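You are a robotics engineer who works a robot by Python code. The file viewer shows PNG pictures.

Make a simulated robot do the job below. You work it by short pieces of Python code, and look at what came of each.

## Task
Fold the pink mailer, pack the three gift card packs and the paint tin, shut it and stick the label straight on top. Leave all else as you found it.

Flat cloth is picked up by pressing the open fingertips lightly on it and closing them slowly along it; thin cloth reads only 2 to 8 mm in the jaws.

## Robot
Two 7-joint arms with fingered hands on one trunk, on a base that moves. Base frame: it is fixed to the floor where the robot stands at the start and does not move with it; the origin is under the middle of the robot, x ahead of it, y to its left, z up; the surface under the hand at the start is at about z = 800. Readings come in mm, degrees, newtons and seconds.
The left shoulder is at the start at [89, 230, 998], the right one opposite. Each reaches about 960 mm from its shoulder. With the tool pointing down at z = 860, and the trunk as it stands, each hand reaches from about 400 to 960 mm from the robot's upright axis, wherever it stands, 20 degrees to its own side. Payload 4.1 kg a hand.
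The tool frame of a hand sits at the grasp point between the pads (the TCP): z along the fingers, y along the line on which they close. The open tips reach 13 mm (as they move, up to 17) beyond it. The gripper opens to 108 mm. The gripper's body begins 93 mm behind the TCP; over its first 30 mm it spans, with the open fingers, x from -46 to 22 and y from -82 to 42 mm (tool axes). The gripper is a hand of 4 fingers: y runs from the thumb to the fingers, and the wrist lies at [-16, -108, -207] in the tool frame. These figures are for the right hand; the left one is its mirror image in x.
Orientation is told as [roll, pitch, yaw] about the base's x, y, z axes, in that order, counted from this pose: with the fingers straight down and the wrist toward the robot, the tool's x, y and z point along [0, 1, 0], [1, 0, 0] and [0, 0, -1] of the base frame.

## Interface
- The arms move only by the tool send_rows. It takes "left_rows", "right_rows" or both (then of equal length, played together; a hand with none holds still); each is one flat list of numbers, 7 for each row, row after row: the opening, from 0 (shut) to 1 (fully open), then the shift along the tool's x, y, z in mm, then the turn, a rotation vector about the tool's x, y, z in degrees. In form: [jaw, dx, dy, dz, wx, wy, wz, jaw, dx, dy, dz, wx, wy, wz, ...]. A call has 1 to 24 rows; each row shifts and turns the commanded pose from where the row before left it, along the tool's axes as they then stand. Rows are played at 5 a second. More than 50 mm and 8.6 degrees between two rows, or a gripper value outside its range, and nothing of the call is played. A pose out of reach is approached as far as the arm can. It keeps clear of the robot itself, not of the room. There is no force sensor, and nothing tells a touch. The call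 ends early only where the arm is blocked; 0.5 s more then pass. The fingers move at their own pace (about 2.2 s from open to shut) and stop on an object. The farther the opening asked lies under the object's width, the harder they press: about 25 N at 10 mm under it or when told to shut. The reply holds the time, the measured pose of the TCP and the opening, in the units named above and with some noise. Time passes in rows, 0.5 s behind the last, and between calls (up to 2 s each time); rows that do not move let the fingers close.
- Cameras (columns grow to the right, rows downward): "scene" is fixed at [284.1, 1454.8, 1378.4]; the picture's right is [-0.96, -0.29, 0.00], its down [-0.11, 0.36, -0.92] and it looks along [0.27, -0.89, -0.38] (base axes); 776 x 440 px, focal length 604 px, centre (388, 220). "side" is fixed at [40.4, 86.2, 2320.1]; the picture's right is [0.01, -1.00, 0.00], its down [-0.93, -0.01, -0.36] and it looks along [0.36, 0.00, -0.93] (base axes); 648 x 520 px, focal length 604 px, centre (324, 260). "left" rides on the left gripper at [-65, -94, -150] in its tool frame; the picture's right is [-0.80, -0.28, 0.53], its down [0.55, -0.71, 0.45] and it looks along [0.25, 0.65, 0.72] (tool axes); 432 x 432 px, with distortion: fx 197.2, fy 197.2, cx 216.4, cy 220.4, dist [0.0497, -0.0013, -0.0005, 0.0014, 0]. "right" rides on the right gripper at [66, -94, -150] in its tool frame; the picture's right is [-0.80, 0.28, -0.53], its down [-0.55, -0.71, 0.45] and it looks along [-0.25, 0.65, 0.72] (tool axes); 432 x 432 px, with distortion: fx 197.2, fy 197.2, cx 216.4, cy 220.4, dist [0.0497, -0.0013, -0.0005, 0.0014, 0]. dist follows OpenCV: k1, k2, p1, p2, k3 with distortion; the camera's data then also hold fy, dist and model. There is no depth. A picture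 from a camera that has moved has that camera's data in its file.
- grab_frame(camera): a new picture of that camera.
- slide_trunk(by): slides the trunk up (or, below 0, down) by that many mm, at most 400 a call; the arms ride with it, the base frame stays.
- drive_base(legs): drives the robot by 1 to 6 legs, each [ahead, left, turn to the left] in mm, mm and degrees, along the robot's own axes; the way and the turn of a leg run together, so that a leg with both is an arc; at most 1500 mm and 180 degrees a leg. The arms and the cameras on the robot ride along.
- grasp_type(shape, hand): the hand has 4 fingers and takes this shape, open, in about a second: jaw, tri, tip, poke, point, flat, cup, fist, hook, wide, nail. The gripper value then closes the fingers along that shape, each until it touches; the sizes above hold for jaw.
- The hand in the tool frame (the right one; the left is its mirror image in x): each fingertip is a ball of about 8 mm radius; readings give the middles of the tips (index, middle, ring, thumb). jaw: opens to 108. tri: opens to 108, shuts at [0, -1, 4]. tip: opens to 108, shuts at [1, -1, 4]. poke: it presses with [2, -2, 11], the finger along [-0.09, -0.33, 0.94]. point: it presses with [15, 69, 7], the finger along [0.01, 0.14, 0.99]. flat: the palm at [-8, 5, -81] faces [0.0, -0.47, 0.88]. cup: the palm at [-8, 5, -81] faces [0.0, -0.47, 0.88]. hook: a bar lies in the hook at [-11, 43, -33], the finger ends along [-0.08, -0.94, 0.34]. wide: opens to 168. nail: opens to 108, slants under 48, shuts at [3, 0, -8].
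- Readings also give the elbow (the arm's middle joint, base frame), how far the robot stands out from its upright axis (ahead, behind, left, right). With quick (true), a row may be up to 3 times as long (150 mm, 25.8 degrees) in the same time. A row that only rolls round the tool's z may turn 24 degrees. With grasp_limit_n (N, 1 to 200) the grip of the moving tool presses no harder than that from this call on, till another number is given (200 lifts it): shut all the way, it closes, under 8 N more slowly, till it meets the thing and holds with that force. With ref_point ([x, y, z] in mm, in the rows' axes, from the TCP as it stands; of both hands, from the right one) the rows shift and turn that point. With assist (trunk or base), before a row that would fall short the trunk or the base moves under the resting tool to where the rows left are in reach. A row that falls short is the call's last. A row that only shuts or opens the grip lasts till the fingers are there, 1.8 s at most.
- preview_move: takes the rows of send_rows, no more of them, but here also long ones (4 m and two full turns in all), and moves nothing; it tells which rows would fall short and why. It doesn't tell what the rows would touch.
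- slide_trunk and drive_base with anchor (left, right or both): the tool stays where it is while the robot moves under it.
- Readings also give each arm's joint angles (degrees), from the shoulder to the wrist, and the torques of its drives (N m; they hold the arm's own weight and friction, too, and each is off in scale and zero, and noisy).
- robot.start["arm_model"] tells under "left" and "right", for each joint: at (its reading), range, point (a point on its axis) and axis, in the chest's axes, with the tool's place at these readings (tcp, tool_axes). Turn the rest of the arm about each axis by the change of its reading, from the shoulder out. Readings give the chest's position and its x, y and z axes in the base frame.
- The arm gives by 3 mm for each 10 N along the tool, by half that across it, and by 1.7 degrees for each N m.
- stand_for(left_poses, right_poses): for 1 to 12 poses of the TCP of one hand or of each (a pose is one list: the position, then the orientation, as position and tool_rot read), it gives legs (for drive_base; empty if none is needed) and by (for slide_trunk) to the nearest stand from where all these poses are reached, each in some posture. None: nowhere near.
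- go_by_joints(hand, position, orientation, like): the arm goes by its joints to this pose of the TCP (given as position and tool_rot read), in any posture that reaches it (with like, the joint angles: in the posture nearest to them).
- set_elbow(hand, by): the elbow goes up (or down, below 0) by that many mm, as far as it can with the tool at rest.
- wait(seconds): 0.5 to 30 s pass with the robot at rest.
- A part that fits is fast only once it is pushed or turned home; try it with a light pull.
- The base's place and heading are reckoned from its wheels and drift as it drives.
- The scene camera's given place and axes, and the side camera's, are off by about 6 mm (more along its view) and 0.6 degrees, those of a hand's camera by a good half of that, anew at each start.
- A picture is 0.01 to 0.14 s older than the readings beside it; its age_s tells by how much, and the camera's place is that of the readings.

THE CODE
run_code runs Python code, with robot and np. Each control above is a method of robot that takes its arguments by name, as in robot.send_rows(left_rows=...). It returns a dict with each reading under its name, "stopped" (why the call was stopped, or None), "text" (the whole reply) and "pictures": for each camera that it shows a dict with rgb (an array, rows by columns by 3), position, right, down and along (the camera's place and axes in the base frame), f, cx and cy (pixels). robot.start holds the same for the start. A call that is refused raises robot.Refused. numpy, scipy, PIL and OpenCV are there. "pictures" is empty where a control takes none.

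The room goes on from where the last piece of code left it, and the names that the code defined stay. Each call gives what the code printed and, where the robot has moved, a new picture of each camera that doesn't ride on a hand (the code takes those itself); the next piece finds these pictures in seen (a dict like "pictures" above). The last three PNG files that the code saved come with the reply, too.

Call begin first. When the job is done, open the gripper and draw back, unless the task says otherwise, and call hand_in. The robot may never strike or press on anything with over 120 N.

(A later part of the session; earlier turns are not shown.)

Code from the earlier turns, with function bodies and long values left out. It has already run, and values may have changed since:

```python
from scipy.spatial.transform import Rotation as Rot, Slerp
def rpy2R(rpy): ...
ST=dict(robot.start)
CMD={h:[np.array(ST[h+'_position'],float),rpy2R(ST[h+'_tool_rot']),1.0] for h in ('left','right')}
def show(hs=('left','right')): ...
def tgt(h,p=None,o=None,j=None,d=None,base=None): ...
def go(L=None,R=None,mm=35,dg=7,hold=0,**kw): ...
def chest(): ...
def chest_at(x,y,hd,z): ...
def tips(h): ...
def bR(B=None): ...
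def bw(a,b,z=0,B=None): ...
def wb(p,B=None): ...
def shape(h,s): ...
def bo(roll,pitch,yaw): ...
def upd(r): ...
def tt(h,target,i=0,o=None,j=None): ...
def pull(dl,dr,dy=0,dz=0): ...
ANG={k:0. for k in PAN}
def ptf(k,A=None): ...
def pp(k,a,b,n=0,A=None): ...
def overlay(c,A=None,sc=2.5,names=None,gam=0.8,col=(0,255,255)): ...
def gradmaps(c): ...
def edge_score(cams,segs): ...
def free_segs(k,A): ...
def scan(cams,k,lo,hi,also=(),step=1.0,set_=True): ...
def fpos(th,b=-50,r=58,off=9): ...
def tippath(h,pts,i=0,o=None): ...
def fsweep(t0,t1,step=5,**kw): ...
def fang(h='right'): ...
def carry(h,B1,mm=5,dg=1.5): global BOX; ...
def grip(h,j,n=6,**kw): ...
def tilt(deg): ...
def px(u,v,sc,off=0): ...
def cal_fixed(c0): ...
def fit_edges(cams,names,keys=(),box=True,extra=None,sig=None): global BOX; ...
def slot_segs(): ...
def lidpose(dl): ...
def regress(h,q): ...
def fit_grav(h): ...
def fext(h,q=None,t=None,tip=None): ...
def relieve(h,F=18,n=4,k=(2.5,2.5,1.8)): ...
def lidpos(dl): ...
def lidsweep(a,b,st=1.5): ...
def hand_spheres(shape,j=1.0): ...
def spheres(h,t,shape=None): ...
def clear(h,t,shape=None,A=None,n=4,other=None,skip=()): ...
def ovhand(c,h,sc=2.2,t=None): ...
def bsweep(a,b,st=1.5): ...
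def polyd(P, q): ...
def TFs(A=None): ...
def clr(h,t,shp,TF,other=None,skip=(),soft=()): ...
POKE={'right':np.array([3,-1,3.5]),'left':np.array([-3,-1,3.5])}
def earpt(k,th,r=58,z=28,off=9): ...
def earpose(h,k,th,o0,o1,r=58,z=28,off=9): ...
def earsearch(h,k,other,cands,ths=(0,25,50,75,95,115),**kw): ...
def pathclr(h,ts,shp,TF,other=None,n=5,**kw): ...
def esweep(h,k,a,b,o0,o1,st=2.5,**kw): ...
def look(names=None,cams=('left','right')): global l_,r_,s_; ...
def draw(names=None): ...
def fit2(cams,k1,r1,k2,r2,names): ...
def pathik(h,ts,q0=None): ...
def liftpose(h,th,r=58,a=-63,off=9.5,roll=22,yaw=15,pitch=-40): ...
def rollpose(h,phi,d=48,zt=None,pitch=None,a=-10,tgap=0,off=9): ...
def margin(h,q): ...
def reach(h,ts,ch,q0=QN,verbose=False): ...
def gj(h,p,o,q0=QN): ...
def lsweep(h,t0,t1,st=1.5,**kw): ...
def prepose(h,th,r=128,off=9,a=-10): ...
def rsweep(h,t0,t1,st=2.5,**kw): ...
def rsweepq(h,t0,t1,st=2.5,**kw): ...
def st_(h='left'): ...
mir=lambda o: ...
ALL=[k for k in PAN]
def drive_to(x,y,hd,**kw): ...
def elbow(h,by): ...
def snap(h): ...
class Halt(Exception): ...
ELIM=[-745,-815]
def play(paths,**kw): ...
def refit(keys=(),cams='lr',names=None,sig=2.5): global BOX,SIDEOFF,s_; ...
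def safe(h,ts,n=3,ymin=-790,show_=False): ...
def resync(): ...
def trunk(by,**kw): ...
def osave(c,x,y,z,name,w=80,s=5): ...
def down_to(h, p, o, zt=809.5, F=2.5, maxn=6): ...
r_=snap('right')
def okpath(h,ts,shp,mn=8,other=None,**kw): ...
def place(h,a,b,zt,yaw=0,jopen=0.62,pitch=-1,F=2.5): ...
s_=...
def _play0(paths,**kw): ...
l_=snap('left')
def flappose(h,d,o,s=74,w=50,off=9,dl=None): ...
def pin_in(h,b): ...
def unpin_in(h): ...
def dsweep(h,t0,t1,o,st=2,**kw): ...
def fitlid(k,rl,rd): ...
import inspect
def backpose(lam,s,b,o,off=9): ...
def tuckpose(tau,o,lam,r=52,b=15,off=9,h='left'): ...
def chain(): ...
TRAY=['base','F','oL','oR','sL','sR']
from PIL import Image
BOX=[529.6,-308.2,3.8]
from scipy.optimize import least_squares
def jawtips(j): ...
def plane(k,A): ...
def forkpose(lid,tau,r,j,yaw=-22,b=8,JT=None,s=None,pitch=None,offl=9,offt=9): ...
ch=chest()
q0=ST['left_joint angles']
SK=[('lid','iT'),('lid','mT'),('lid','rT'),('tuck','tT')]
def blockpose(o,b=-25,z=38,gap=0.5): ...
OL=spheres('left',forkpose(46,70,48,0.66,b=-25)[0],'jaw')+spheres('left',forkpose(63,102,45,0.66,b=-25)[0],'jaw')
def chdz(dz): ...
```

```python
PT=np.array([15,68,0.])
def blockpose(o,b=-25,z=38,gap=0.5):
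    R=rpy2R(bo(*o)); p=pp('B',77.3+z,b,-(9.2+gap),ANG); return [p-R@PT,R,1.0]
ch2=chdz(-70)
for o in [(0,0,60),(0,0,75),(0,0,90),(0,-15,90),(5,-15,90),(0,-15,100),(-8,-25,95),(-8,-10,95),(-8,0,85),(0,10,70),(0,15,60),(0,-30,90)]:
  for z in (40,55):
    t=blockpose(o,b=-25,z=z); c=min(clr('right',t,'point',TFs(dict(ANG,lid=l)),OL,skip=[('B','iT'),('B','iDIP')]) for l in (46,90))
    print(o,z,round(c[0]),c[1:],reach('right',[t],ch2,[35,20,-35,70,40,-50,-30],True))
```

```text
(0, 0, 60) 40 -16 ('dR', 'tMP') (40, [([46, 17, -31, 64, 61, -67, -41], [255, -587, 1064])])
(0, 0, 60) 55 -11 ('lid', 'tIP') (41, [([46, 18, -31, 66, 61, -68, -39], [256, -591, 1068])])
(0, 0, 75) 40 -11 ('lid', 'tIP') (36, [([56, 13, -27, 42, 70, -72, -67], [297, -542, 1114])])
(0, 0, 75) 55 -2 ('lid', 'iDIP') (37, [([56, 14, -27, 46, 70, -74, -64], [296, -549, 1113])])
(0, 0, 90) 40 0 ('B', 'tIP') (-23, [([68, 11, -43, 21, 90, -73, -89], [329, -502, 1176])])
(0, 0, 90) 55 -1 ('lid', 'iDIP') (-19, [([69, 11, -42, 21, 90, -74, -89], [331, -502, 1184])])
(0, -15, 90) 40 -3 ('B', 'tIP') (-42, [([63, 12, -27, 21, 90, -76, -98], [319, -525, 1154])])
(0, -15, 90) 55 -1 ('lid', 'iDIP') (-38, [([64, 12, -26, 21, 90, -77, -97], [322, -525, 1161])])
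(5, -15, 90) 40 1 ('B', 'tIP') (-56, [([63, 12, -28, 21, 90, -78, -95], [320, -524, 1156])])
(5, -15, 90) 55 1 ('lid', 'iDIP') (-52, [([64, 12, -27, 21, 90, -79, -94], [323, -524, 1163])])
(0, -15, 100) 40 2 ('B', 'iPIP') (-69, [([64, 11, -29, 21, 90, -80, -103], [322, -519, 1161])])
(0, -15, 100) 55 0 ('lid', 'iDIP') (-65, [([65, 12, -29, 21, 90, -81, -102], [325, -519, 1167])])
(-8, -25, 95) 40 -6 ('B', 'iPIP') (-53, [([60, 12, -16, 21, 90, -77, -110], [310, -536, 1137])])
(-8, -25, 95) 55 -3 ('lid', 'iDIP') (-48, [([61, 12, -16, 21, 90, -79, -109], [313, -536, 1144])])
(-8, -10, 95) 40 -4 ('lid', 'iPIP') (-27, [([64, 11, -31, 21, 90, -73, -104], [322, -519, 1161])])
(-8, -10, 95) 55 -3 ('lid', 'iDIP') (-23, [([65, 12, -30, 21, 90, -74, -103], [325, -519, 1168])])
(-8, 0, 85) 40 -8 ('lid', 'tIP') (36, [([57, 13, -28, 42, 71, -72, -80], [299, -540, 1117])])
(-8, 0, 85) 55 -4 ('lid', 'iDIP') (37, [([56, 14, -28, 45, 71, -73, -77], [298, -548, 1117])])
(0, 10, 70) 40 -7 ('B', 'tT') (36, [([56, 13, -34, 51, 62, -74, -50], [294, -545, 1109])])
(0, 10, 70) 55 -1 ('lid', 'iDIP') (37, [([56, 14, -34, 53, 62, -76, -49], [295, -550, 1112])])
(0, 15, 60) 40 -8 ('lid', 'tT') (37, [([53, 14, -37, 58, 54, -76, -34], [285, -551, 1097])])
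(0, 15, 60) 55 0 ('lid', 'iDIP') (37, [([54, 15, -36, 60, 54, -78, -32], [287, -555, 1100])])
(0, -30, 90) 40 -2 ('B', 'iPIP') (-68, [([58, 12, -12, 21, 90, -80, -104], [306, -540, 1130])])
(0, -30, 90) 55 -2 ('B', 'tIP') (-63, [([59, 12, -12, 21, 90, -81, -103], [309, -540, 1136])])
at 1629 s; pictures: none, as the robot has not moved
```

```python
for bx,by,cz in ((-20,-290,1300),(-20,-330,1300),(-20,-330,1340)):
  ch2=chest_at(bx,by,0,cz); print(bx,by,cz)
  for o in [(0,0,90),(6,-5,88),(6,-15,90),(10,0,80)]:
    t=blockpose(o,b=-25,z=42); c=min(clr('right',t,'point',TFs(dict(ANG,lid=l)),OL,skip=[('B','iT'),('B','iDIP')]) for l in (46,90))
    print(o,round(c[0]),c[1:],reach('right',[t],ch2,[35,20,-35,70,40,-50,-30],True))
  print(reach('left',[forkpose(13,70,0,1.0,s=132,pitch=8,b=-25)[0],forkpose(46,70,48,0.66,b=-25)[0],forkpose(68,102,43,0.66,b=-25)[0]],ch2,q0,True))
```

```text
-20 -290 1300
(0, 0, 90) 2 ('lid', 'tIP') (34, [([45, 21, -31, 68, 73, -81, -65], [353, -607, 1067])])
(6, -5, 88) 0 ('B', 'tIP') (31, [([46, 18, -26, 59, 77, -84, -68], [362, -589, 1072])])
(6, -15, 90) 2 ('B', 'tIP') (28, [([49, 15, -18, 45, 81, -87, -82], [373, -569, 1082])])
(10, 0, 80) -2 ('lid', 'tIP') (32, [([45, 20, -29, 65, 74, -83, -54], [354, -601, 1066])])
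(24, [([66, 31, -70, 115, 44, -85, 78], [420, 51, 1192]), ([60, 29, -77, 120, 30, -87, 84], [403, 51, 1152]), ([54, 25, -95, 115, -7, -90, 93], [376, 39, 1098])])
-20 -330 1300
(0, 0, 90) 2 ('lid', 'tIP') (36, [([46, 17, -33, 67, 71, -79, -62], [359, -623, 1067])])
(6, -5, 88) 0 ('B', 'tIP') (33, [([47, 15, -27, 58, 75, -82, -66], [366, -606, 1073])])
(6, -15, 90) 2 ('B', 'tIP') (31, [([49, 12, -19, 45, 80, -84, -80], [375, -588, 1081])])
(10, 0, 80) -2 ('lid', 'tIP') (34, [([46, 16, -30, 64, 72, -81, -51], [359, -618, 1066])])
(20, [([64, 37, -69, 119, 44, -83, 76], [407, 49, 1195]), ([58, 35, -76, 124, 30, -86, 82], [389, 50, 1153]), ([50, 31, -92, 119, -10, -87, 90], [356, 41, 1092])])
-20 -330 1340
(0, 0, 90) 2 ('lid', 'tIP') (38, [([46, 15, -33, 60, 70, -76, -68], [357, -607, 1101])])
(6, -5, 88) 0 ('B', 'tIP') (35, [([48, 12, -27, 48, 74, -79, -73], [369, -585, 1113])])
(6, -15, 90) 2 ('B', 'tIP') (-2, [([58, 9, -25, 21, 88, -79, -95], [402, -551, 1161])])
(10, 0, 80) -2 ('lid', 'tIP') (37, [([46, 14, -30, 56, 71, -78, -57], [358, -600, 1102])])
(23, [([60, 35, -71, 116, 40, -81, 75], [397, 47, 1207]), ([54, 34, -77, 121, 25, -83, 81], [374, 49, 1164]), ([45, 30, -92, 113, -15, -83, 90], [336, 40, 1106])])
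at 1629 s; pictures: none, as the robot has not moved
```

```python
ts=[tgt('right',bw(-100,-60,170),bo(0,-25,10)),tgt('right',bw(-60,-220,200),bo(0,-12,35)),tgt('right',bw(10,-250,200),bo(0,-5,75))]
ok=okpath('right',ts,'flat',other=spheres('left',CMD['left'],'poke'))
tl=tgt('left',bw(-20,10,320),bo(0,0,-25)); ok2=okpath('left',[tl],'poke')
print(ok,ok2)
if ok and ok2:
    go(L=tl,mm=20)
    for t in ts: go(R=t,mm=25,dg=6)
    shape('right','point'); shape('left','jaw')
    trunk(-43)
show()
```

```text
[(-7, 'tuck', 'rT'), (-5, 'tuck', 'iT'), (32, 'lid', 'mT')]
right margin (17, [83, 50, -130, 63, 10, 48, 63]) elbow y -837 q6 [-55, -57, -58, -45, -29, -12, 8, 28, 47]
[(41, 'tuck', 'iT')]
left margin (29, [67, 37, -69, 115, 40, -81, 73]) elbow y 0 q6 [-70, -75, -81]
False True
left [567.0, -305.7, 1075.2] [-0.3, 5.9, -36.9] w 0.1 err [ 2.5  0.9 -0.7] elb [348.3, 69.5, 1288.9] q [68.7, 35.8, -70.7, 99.6, 53.6, -65.4, 47.1]
right [417.3, -326.8, 921.4] [0.4, -45.1, 9.2] w 104.1 err [-3.5 -0.2  1.4] elb [44.9, -672.1, 1030.5] q [13.8, 28.4, -68.3, 98.3, -66.3, -54.7, 100.8]
t 1629.1 stopped None base [-108.8, -270.6, -3.1] chest [-105.3, -272.6, 1367.2] out [744.0, 289.0, 425.0, 467.0]
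at 1629 s; pictures: none, as the robot has not moved
```

```python
go(L=tl,mm=20); shape('left','jaw')
t=tgt('right',bw(-140,-60,190),bo(0,-30,6))
if okpath('right',[t],'flat'): go(R=t,mm=25,dg=6)
shape('right','point'); trunk(-43); show()
for ts in ([((-90,-150,200),(0,0,5)),((-40,-230,220),(0,8,40)),((20,-250,220),(5,3,80))],
           [((-90,-150,200),(0,0,0)),((0,-250,200),(10,0,20)),((30,-250,200),(15,3,50)),((30,-250,200),(8,0,80))],
           [((-60,-200,200),(0,-5,0)),((40,-230,200),(10,0,25)),((60,-230,200),(10,0,55)),((60,-230,200),(5,0,80))]):
    ts=[tgt('right',bw(*p),bo(*o)) for p,o in ts]
    print(okpath('right',ts,'point',other=spheres('left',CMD['left'],'jaw')))
```

```text
[(34, 'tuck', 'mT')]
right margin (21, [20, 41, -68, 123, -32, -65, 79]) elbow y -739 q6 [-56, -60, -64]
left [518.5, -298.7, 1077.9] [0.4, -0.3, -19.7] w 106.1 err [0. 0. 0.] elb [340.8, 83.8, 1243.5] q [66.9, 38.1, -69.4, 115.9, 39.4, -81.3, 74.0]
right [404.3, -380.7, 948.0] [-0.2, -29.9, 11.6] w 103.7 err [0. 0. 0.] elb [65.5, -735.6, 1033.0] q [18.2, 39.1, -66.2, 123.3, -32.0, -64.5, 75.7]
t 1636.4 stopped None base [-108.8, -270.6, -3.1] chest [-106.0, -272.3, 1325.7] out [713.0, 289.0, 441.0, 527.0]
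[(21, 'dR', 'iT'), (21, 'dR', 'iT'), (52, 'dR', 'iT')]
right margin (15, [33, 49, -60, 129, 9, -74, 68]) elbow y -806 q6 [-69, -73, -76, -67, -61, -62, -64, -72, -82]
False
[(22, 'dR', 'iT'), (25, 'dR', 'iT'), (72, 'dR', 'iT'), (57, 'dR', 'iT')]
right margin (16, [32, 47, -59, 128, 8, -77, 69]) elbow y -802 q6 [-71, -77, -81, -69, -58, -54, -57, -64, -73, -77, -82, -86]
False
[(22, 'dR', 'iT'), (62, 'dR', 'iT'), (56, 'lid', 'iT'), (43, 'dR', 'iT')]
right margin (18, [25, 45, -62, 126, -13, -67, 73]) elbow y -802 q6 [-67, -69, -69, -58, -51, -52, -55, -61, -69, -73, -78, -83]
False
at 1636 s; pictures: scene, side
```

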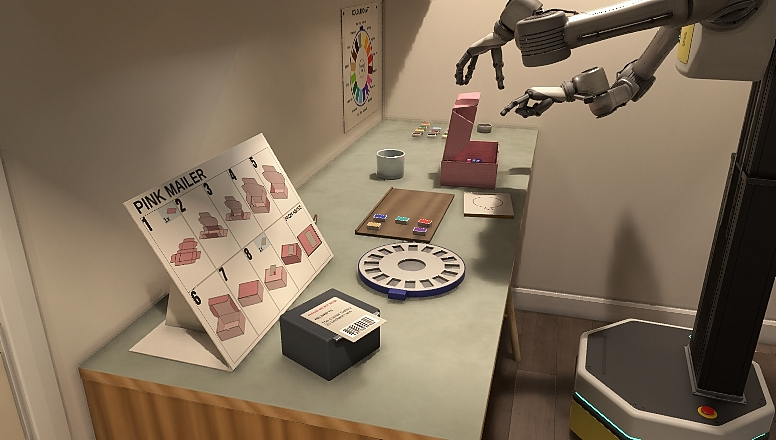

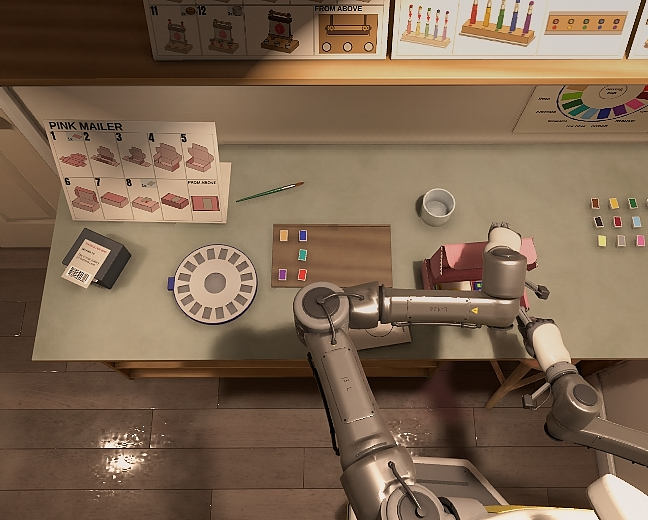

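```python
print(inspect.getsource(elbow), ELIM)
elbow('right',-50); st_('right')
ts=[((-70,-190,200),(0,-8,0)),((30,-205,200),(10,0,22)),((70,-215,200),(12,0,55)),((70,-230,200),(5,0,80))]
ts=[tgt('right',bw(*p),bo(*o)) for p,o in ts]
ok=okpath('right',ts,'point',other=spheres('left',CMD['left'],'jaw')); print(ok)
if ok:
    for t in ts: go(R=t,mm=22,dg=5); st_('right')
show()
```

```text
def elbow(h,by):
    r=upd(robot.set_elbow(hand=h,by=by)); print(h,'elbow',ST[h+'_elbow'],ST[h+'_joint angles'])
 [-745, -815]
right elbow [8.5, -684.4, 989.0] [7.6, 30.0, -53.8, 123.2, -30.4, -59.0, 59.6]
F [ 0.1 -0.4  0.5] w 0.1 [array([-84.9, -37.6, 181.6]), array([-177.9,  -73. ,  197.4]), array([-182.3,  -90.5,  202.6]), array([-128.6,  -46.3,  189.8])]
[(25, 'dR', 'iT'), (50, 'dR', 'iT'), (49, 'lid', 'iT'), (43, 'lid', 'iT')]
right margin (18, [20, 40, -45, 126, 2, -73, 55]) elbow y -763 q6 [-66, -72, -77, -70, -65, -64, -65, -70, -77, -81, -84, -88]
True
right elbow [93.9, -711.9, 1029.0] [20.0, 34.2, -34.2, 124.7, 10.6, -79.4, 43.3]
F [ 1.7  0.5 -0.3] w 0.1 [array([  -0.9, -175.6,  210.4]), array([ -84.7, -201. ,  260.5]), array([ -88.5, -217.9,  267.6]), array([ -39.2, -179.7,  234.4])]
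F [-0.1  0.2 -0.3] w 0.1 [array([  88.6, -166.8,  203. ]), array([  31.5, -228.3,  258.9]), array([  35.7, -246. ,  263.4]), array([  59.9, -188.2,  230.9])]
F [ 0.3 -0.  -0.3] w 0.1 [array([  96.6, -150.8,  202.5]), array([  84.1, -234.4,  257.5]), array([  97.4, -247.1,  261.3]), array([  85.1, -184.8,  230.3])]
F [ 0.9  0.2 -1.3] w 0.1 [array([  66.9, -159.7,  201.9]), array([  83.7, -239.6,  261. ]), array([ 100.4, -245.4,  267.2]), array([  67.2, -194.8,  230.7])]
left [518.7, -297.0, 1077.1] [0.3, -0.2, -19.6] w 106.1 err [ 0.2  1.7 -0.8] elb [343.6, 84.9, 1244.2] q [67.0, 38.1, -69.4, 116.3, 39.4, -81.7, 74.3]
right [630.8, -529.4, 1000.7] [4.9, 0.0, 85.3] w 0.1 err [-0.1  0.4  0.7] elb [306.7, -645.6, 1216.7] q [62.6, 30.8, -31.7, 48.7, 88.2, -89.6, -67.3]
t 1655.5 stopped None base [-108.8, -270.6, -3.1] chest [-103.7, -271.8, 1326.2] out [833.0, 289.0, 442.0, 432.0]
at 1656 s; pictures: scene, side
```

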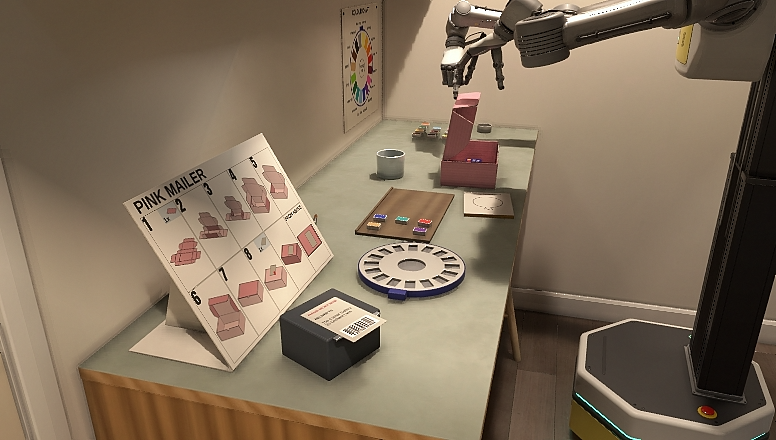

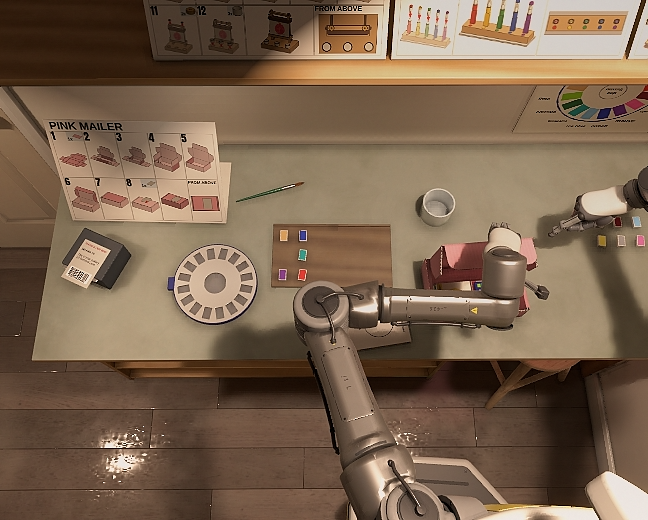

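```python
drive_to(-37,-278,-3.1)
refit(keys=('lid','tuck')); print(BOX,ANG); show(); print(ST['left_fingertips'],ST['right_fingertips'])
```

```text
drive None [-38.2, -282.2, -3.1]
edgefit [ 538.1 -308.6    4.8] {} 5.34
edgefit [ 537.1 -306.7    5.3] {} 5.04
side offset change [-1.1  1.9  0. ]
edgefit [ 537.1 -306.7    5.3] {'lid': 12.6, 'tuck': 69.4} 5.14
[537.0515403796271, -306.70779993646903, 5.295112365190477] {'base': 0.0, 'F': 90, 'B': 87, 'lid': 12.649110888687263, 'tuck': 69.3940955442104, 'eFL': 90, 'eBL': 90, 'dL': 84, 'oL': 90, 'sL': 90, 'iL': 90, 'eFR': 90, 'eBR': 90, 'dR': 79, 'oR': 90, 'sR': 90, 'iR': 90}
left [590.8, -305.6, 1076.9] [0.3, -0.3, -19.5] w 106.1 err [0. 0. 0.] elb [416.3, 80.1, 1244.3] q [66.9, 38.2, -69.4, 116.4, 39.4, -81.7, 74.3]
right [703.0, -535.3, 999.9] [4.9, 0.0, 85.3] w 0.1 err [0. 0. 0.] elb [379.2, -650.2, 1216.0] q [62.5, 30.9, -31.7, 49.0, 88.2, -89.6, -67.1]
t 1657.3 stopped None base [-38.2, -282.2, -3.1] chest [-31.6, -277.9, 1325.6] out [832.0, 289.0, 442.0, 432.0]
[[-8.5, 57.1, 5.0], [9.9, 61.8, 4.2], [27.1, 62.1, 0.6], [7.4, -61.2, 3.0]] [[15.3, 68.3, 0.1], [-10.0, -7.5, -61.4], [-26.9, -10.3, -69.0], [11.3, 33.8, -29.1]]
at 1657 s; pictures: scene, side, a.png, b.png
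```

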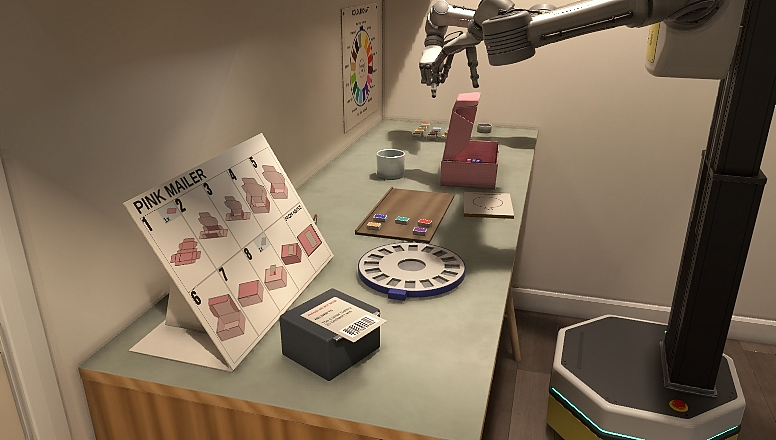

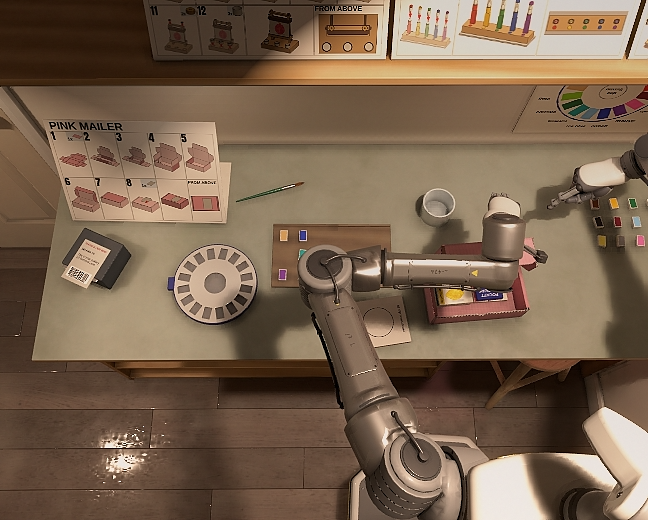

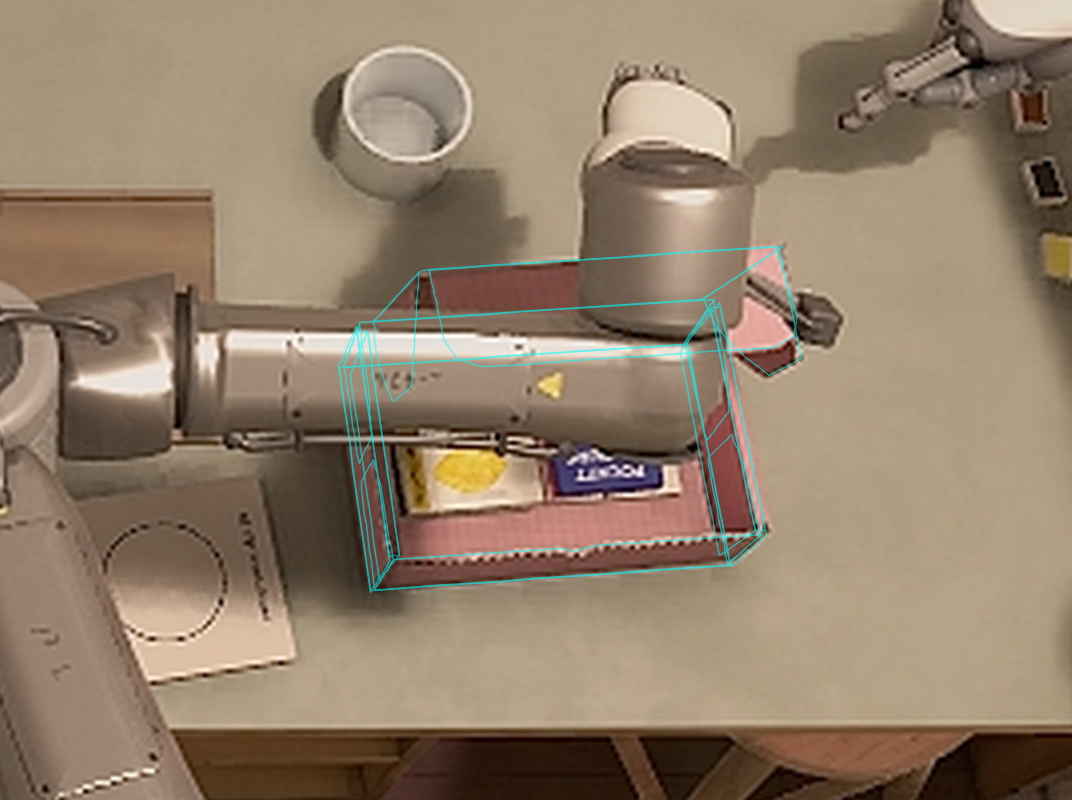

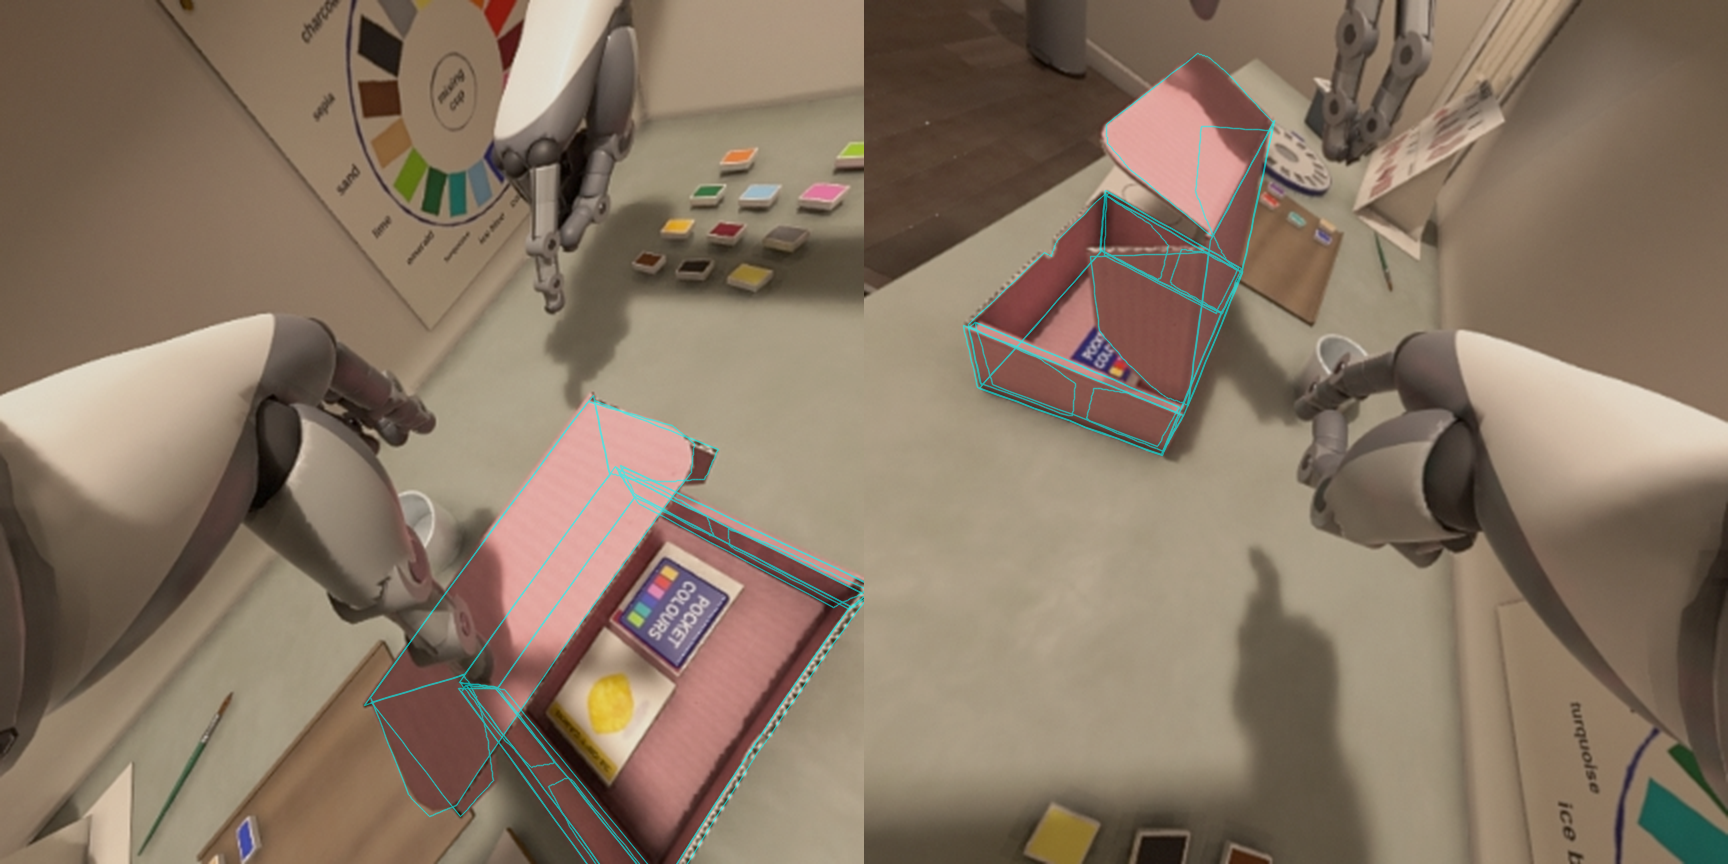

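```python
JT1=np.array(ST['left_fingertips']); YW=-14; BB=8
t1,A,i=forkpose(12.6,69.4,0,1.0,yaw=YW,b=BB,JT=JT1,s=132,pitch=6,offl=15); t0=tgt('left',d=[0,0,55],base=t1); print(i)
ok=okpath('left',[t0,t1],'jaw',mn=4,other=spheres('right',CMD['right'],'point'))
P=[forkpose(l,70,0,1.0,yaw=YW,b=BB,JT=JT1,s=132,pitch=6)[0] for l in np.linspace(12.6,35,19)]
print(ok,safe('left',[t0,t1,P[0],P[-1]]))
if ok:
    go(L=t0,mm=15); go(L=t1,mm=10); go(L=t1); play({'left':P})
ANG['lid']=35
look(); fit_edges([s_,l_,r_],TRAY,box=True,sig=2); scan([s_,l_,r_],'lid',25,45,also=('tuck',)); draw(); show()
```

```text
{'pitch': np.float64(6.0), 's': [134.0, 132.0, 134.0], 'r': 91, 'dt': np.float64(-18.2), 'th': [-36.0, 30.0, 222.0]}
[(29, 'tuck', 'tT'), (11, 'lid', 'iT')]
left margin (24, [66, 36, -68, 119, 44, -91, 85]) elbow y 0 q6 [-84, -88, -91, -90, -88, -87]
left margin (20, [59, 34, -75, 124, 34, -93, 91]) elbow y 0 q6 [-84, -88, -91, -90, -88, -87, -87, -87, -87, -89, -91, -92]
True True
edgefit [ 527.5 -307.1    5.1] {} 4.41
lid [(28.0, 5.58), (45.0, 1.37)]
left [499.9, -301.1, 1005.1] [-1.5, 5.8, -8.7] w 105.6 err [-0.2  1.  -0.3] elb [394.4, 73.5, 1182.3] q [58.6, 34.6, -73.8, 124.5, 33.4, -93.3, 91.0]
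right [703.4, -535.2, 999.4] [4.9, 0.0, 85.3] w 0.1 err [ 0.4  0.1 -0.5] elb [376.9, -651.4, 1216.2] q [62.7, 30.7, -31.8, 48.5, 88.1, -89.5, -67.4]
t 1664.7 stopped None base [-38.4, -282.2, -3.1] chest [-32.5, -280.0, 1326.9] out [833.0, 289.0, 433.0, 431.0]
at 1665 s; pictures: scene, side, a.png, b.png
```

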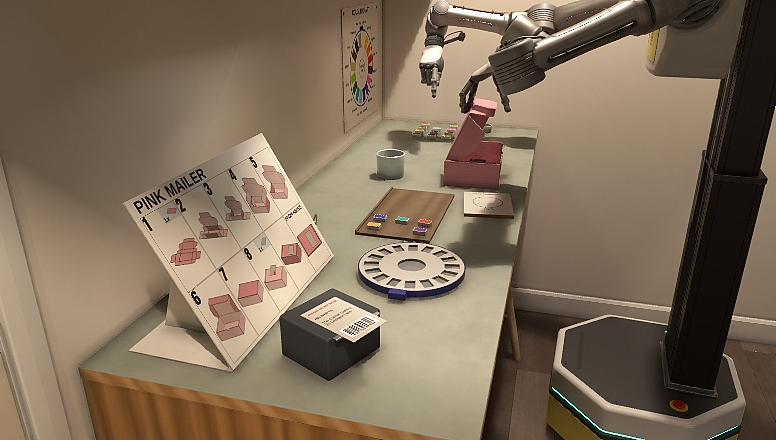

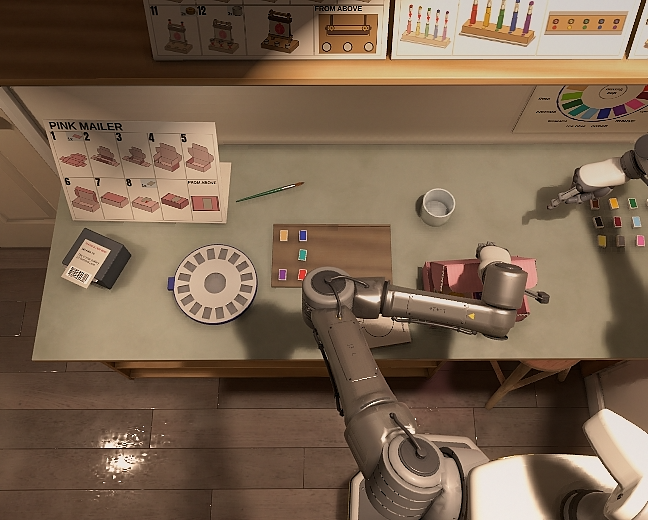

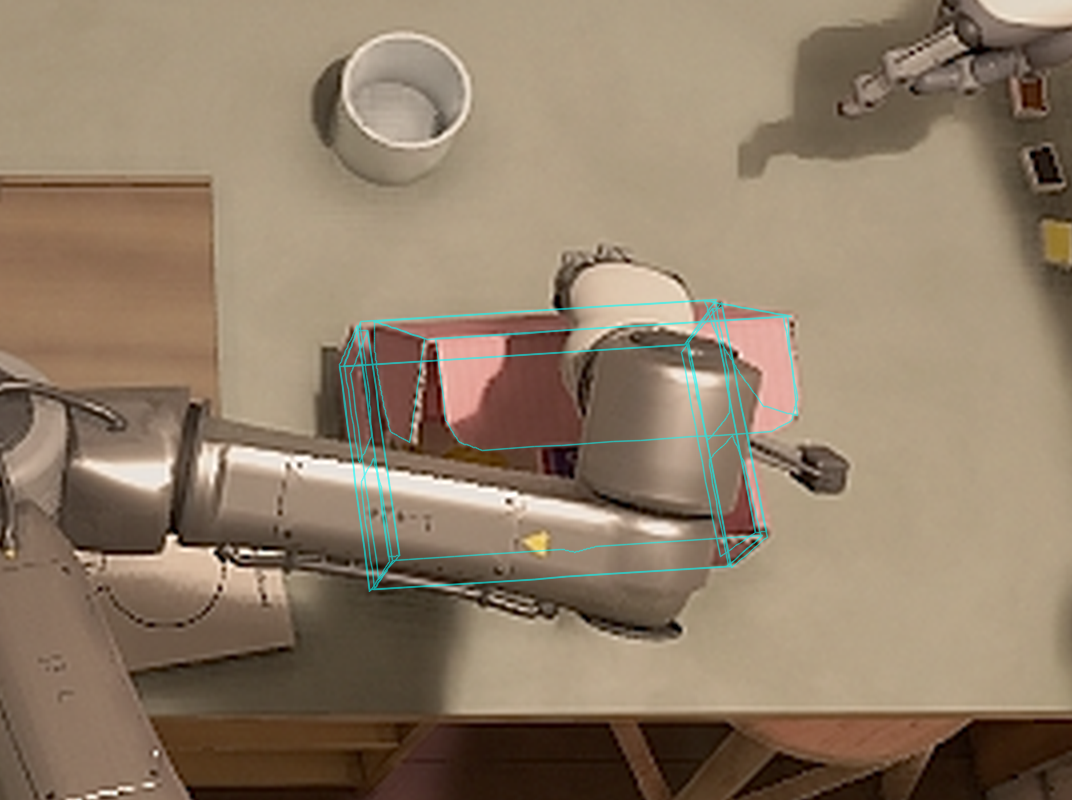

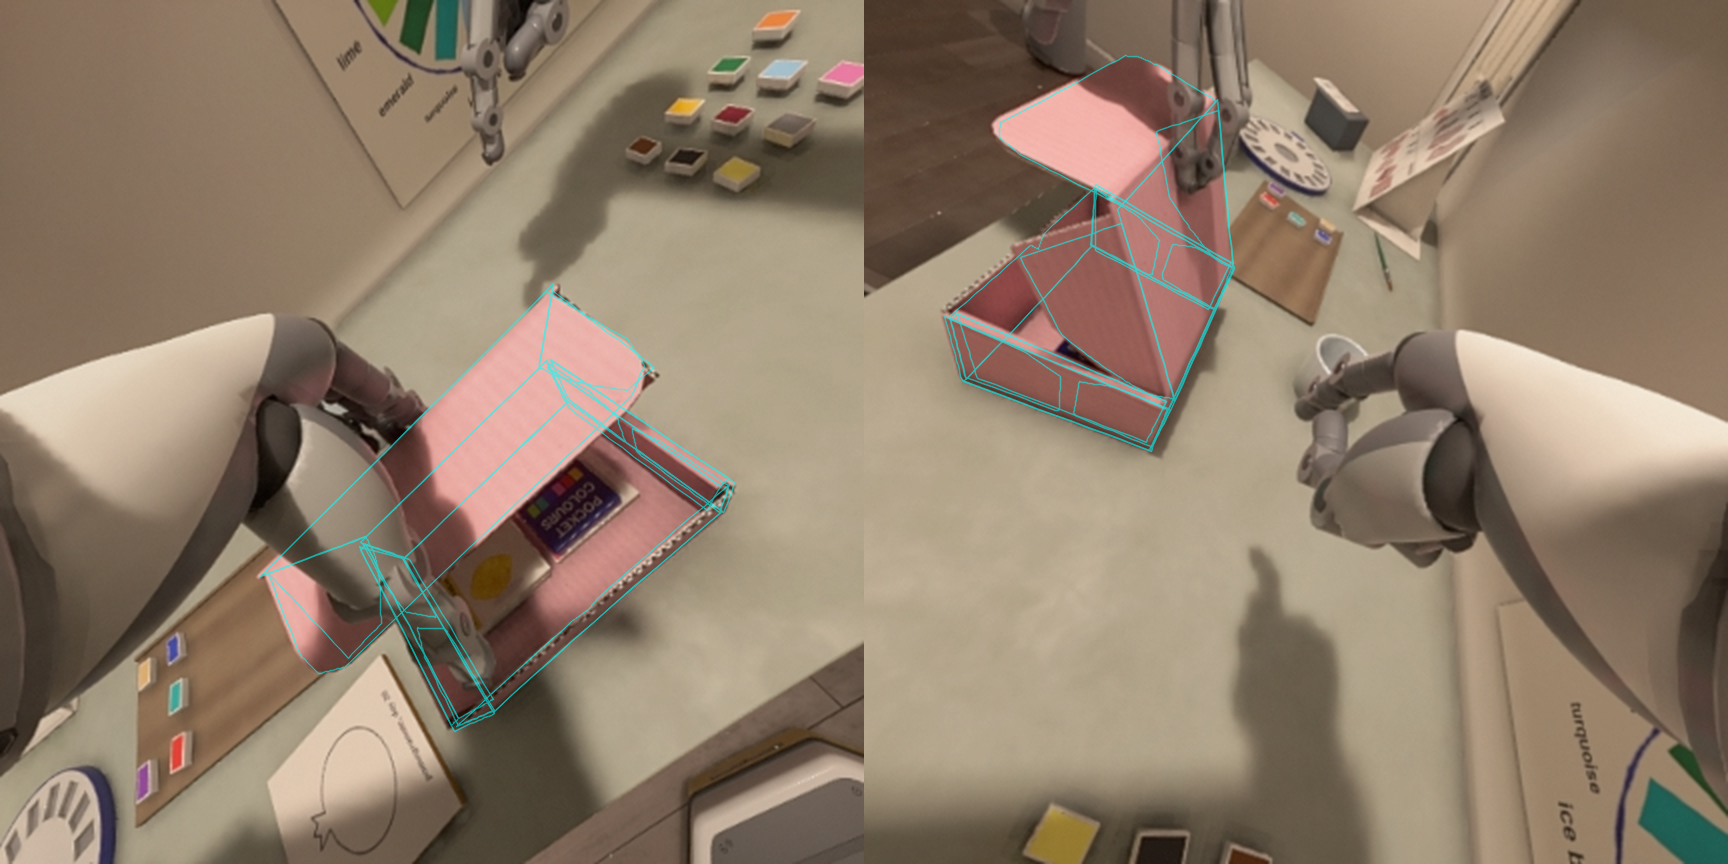

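```python
fit_edges([s_,l_,r_],ALL,keys=('B','lid','tuck'),box=True,sig=1.5); scan([s_,l_,r_],'dR',70,95); scan([s_,l_,r_],'dL',70,95)
def zoom(c,x0,y0,x1,y1,k,g=1.0):
    a=c['rgb'][y0:y1,x0:x1]; a=(255*(a/255.)**g).astype(np.uint8)
    return Image.fromarray(a).resize(((x1-x0)*k,(y1-y0)*k),Image.BICUBIC)
def hcat(ims,name='c.png'):
    W=sum(i.width for i in ims); H=max(i.height for i in ims); o=Image.new('RGB',(W,H)); x=0
    for i in ims: o.paste(i,(x,0)); x+=i.width
    o.save(name)
sc=snap('scene')
hcat([zoom(r_,30,90,190,235,6,0.75),zoom(sc,430,85,520,200,8,0.75)])
print([wb(p).round(1) for p in tips('left')])
```

```text
edgefit [ 526.2 -306.3    4. ] {'B': 89.0, 'lid': 25.1, 'tuck': 71.2} 4.48
dR [(78.0, 4.72), (70.0, 2.51)]
dL [(88.0, 3.32), (83.0, 3.26), (71.0, 2.9)]
[array([ 30.8, -14.6, 195.2]), array([ 35.9,   3.2, 194.4]), array([ 40.3,  19.9, 197.5]), array([-83.9,  27.7, 208.1])]
at 1665 s; pictures: c.png
```

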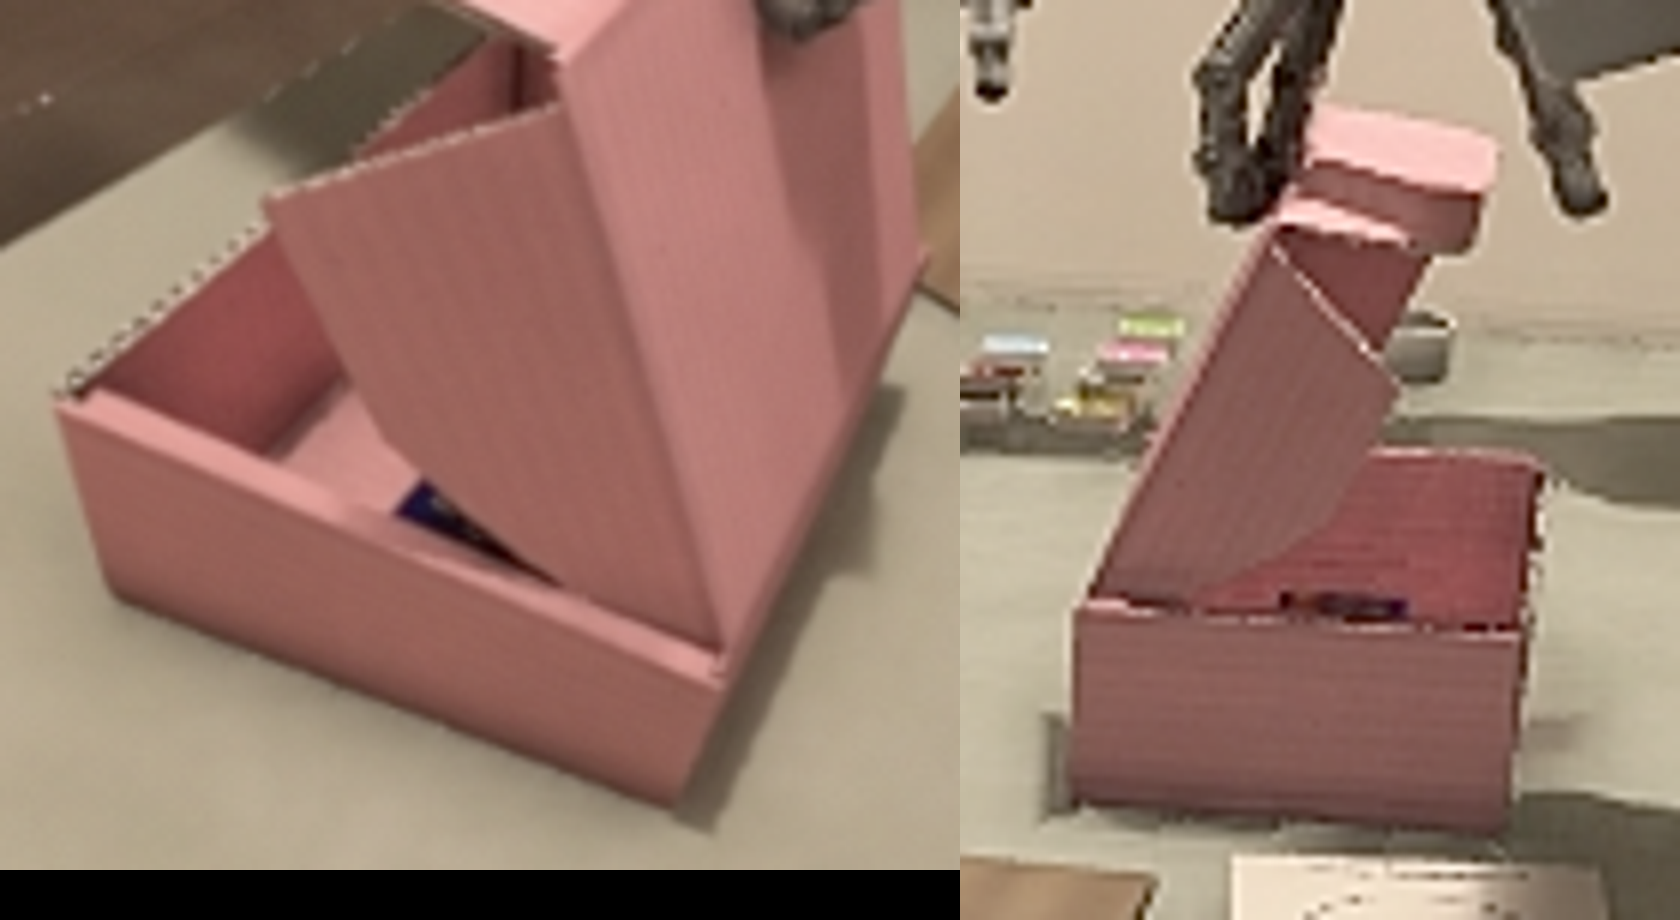

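```python
ANG['B']=89.; ANG['lid']=26.; ANG['dR']=78.; ANG['dL']=85.; BOX=[526.8,-306.7,4.6]
def guide(d,lid,o,off=9,s=95,w=46):
    A=dict(ANG);A['dR']=d;A['lid']=lid
    p=pp('dR',150.5+s,-(107.3+w),-off,A); R=rpy2R(bo(*o)); return [p-R@PT,R,1.0],A
oG=(0,-25,80)
tg0=guide(78,26,oG,off=45)[0]; tg1=guide(78,26,oG,off=13)[0]
OLf=spheres('left',CMD['left'],'jaw')
ok=okpath('right',[tg0,tg1],'point',mn=2,other=OLf); print(ok)
t,A=guide(90,26,oG); print(clr('right',t,'point',TFs(A),OLf,skip=[('dR','iT')]))
if ok:
    go(R=tg0,mm=20,dg=5); go(R=tg1,mm=8); go(R=tg1)
look(); show(); hcat([zoom(r_,40,60,300,320,4,0.75)])
```

```text
[(36, 'dR', 'iT'), (4, 'dR', 'iT')]
right margin (30, [49, 35, -26, 66, 93, -85, -64]) elbow y -743 q6 [-85, -81, -78, -77, -76, -75]
True
(np.float64(10.101571620402755), 'dR', 'iDIP')
left [499.7, -301.6, 1004.6] [-1.4, 6.2, -8.9] w 103.9 err [-0.4  0.5 -0.8] elb [392.0, 73.0, 1179.4] q [58.6, 34.5, -73.8, 124.3, 33.7, -93.1, 90.7]
right [546.4, -499.7, 914.0] [-0.5, -25.0, 84.9] w 0.1 err [-0.  -1.1  0.4] elb [201.9, -737.2, 1063.3] q [25.5, 36.5, -17.0, 89.4, 99.0, -76.0, -67.6]
t 1674.2 stopped None base [-38.4, -282.2, -3.1] chest [-32.7, -280.8, 1325.5] out [653.0, 289.0, 432.0, 527.0]
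at 1674 s; pictures: scene, side, a.png, b.png, c.png
```

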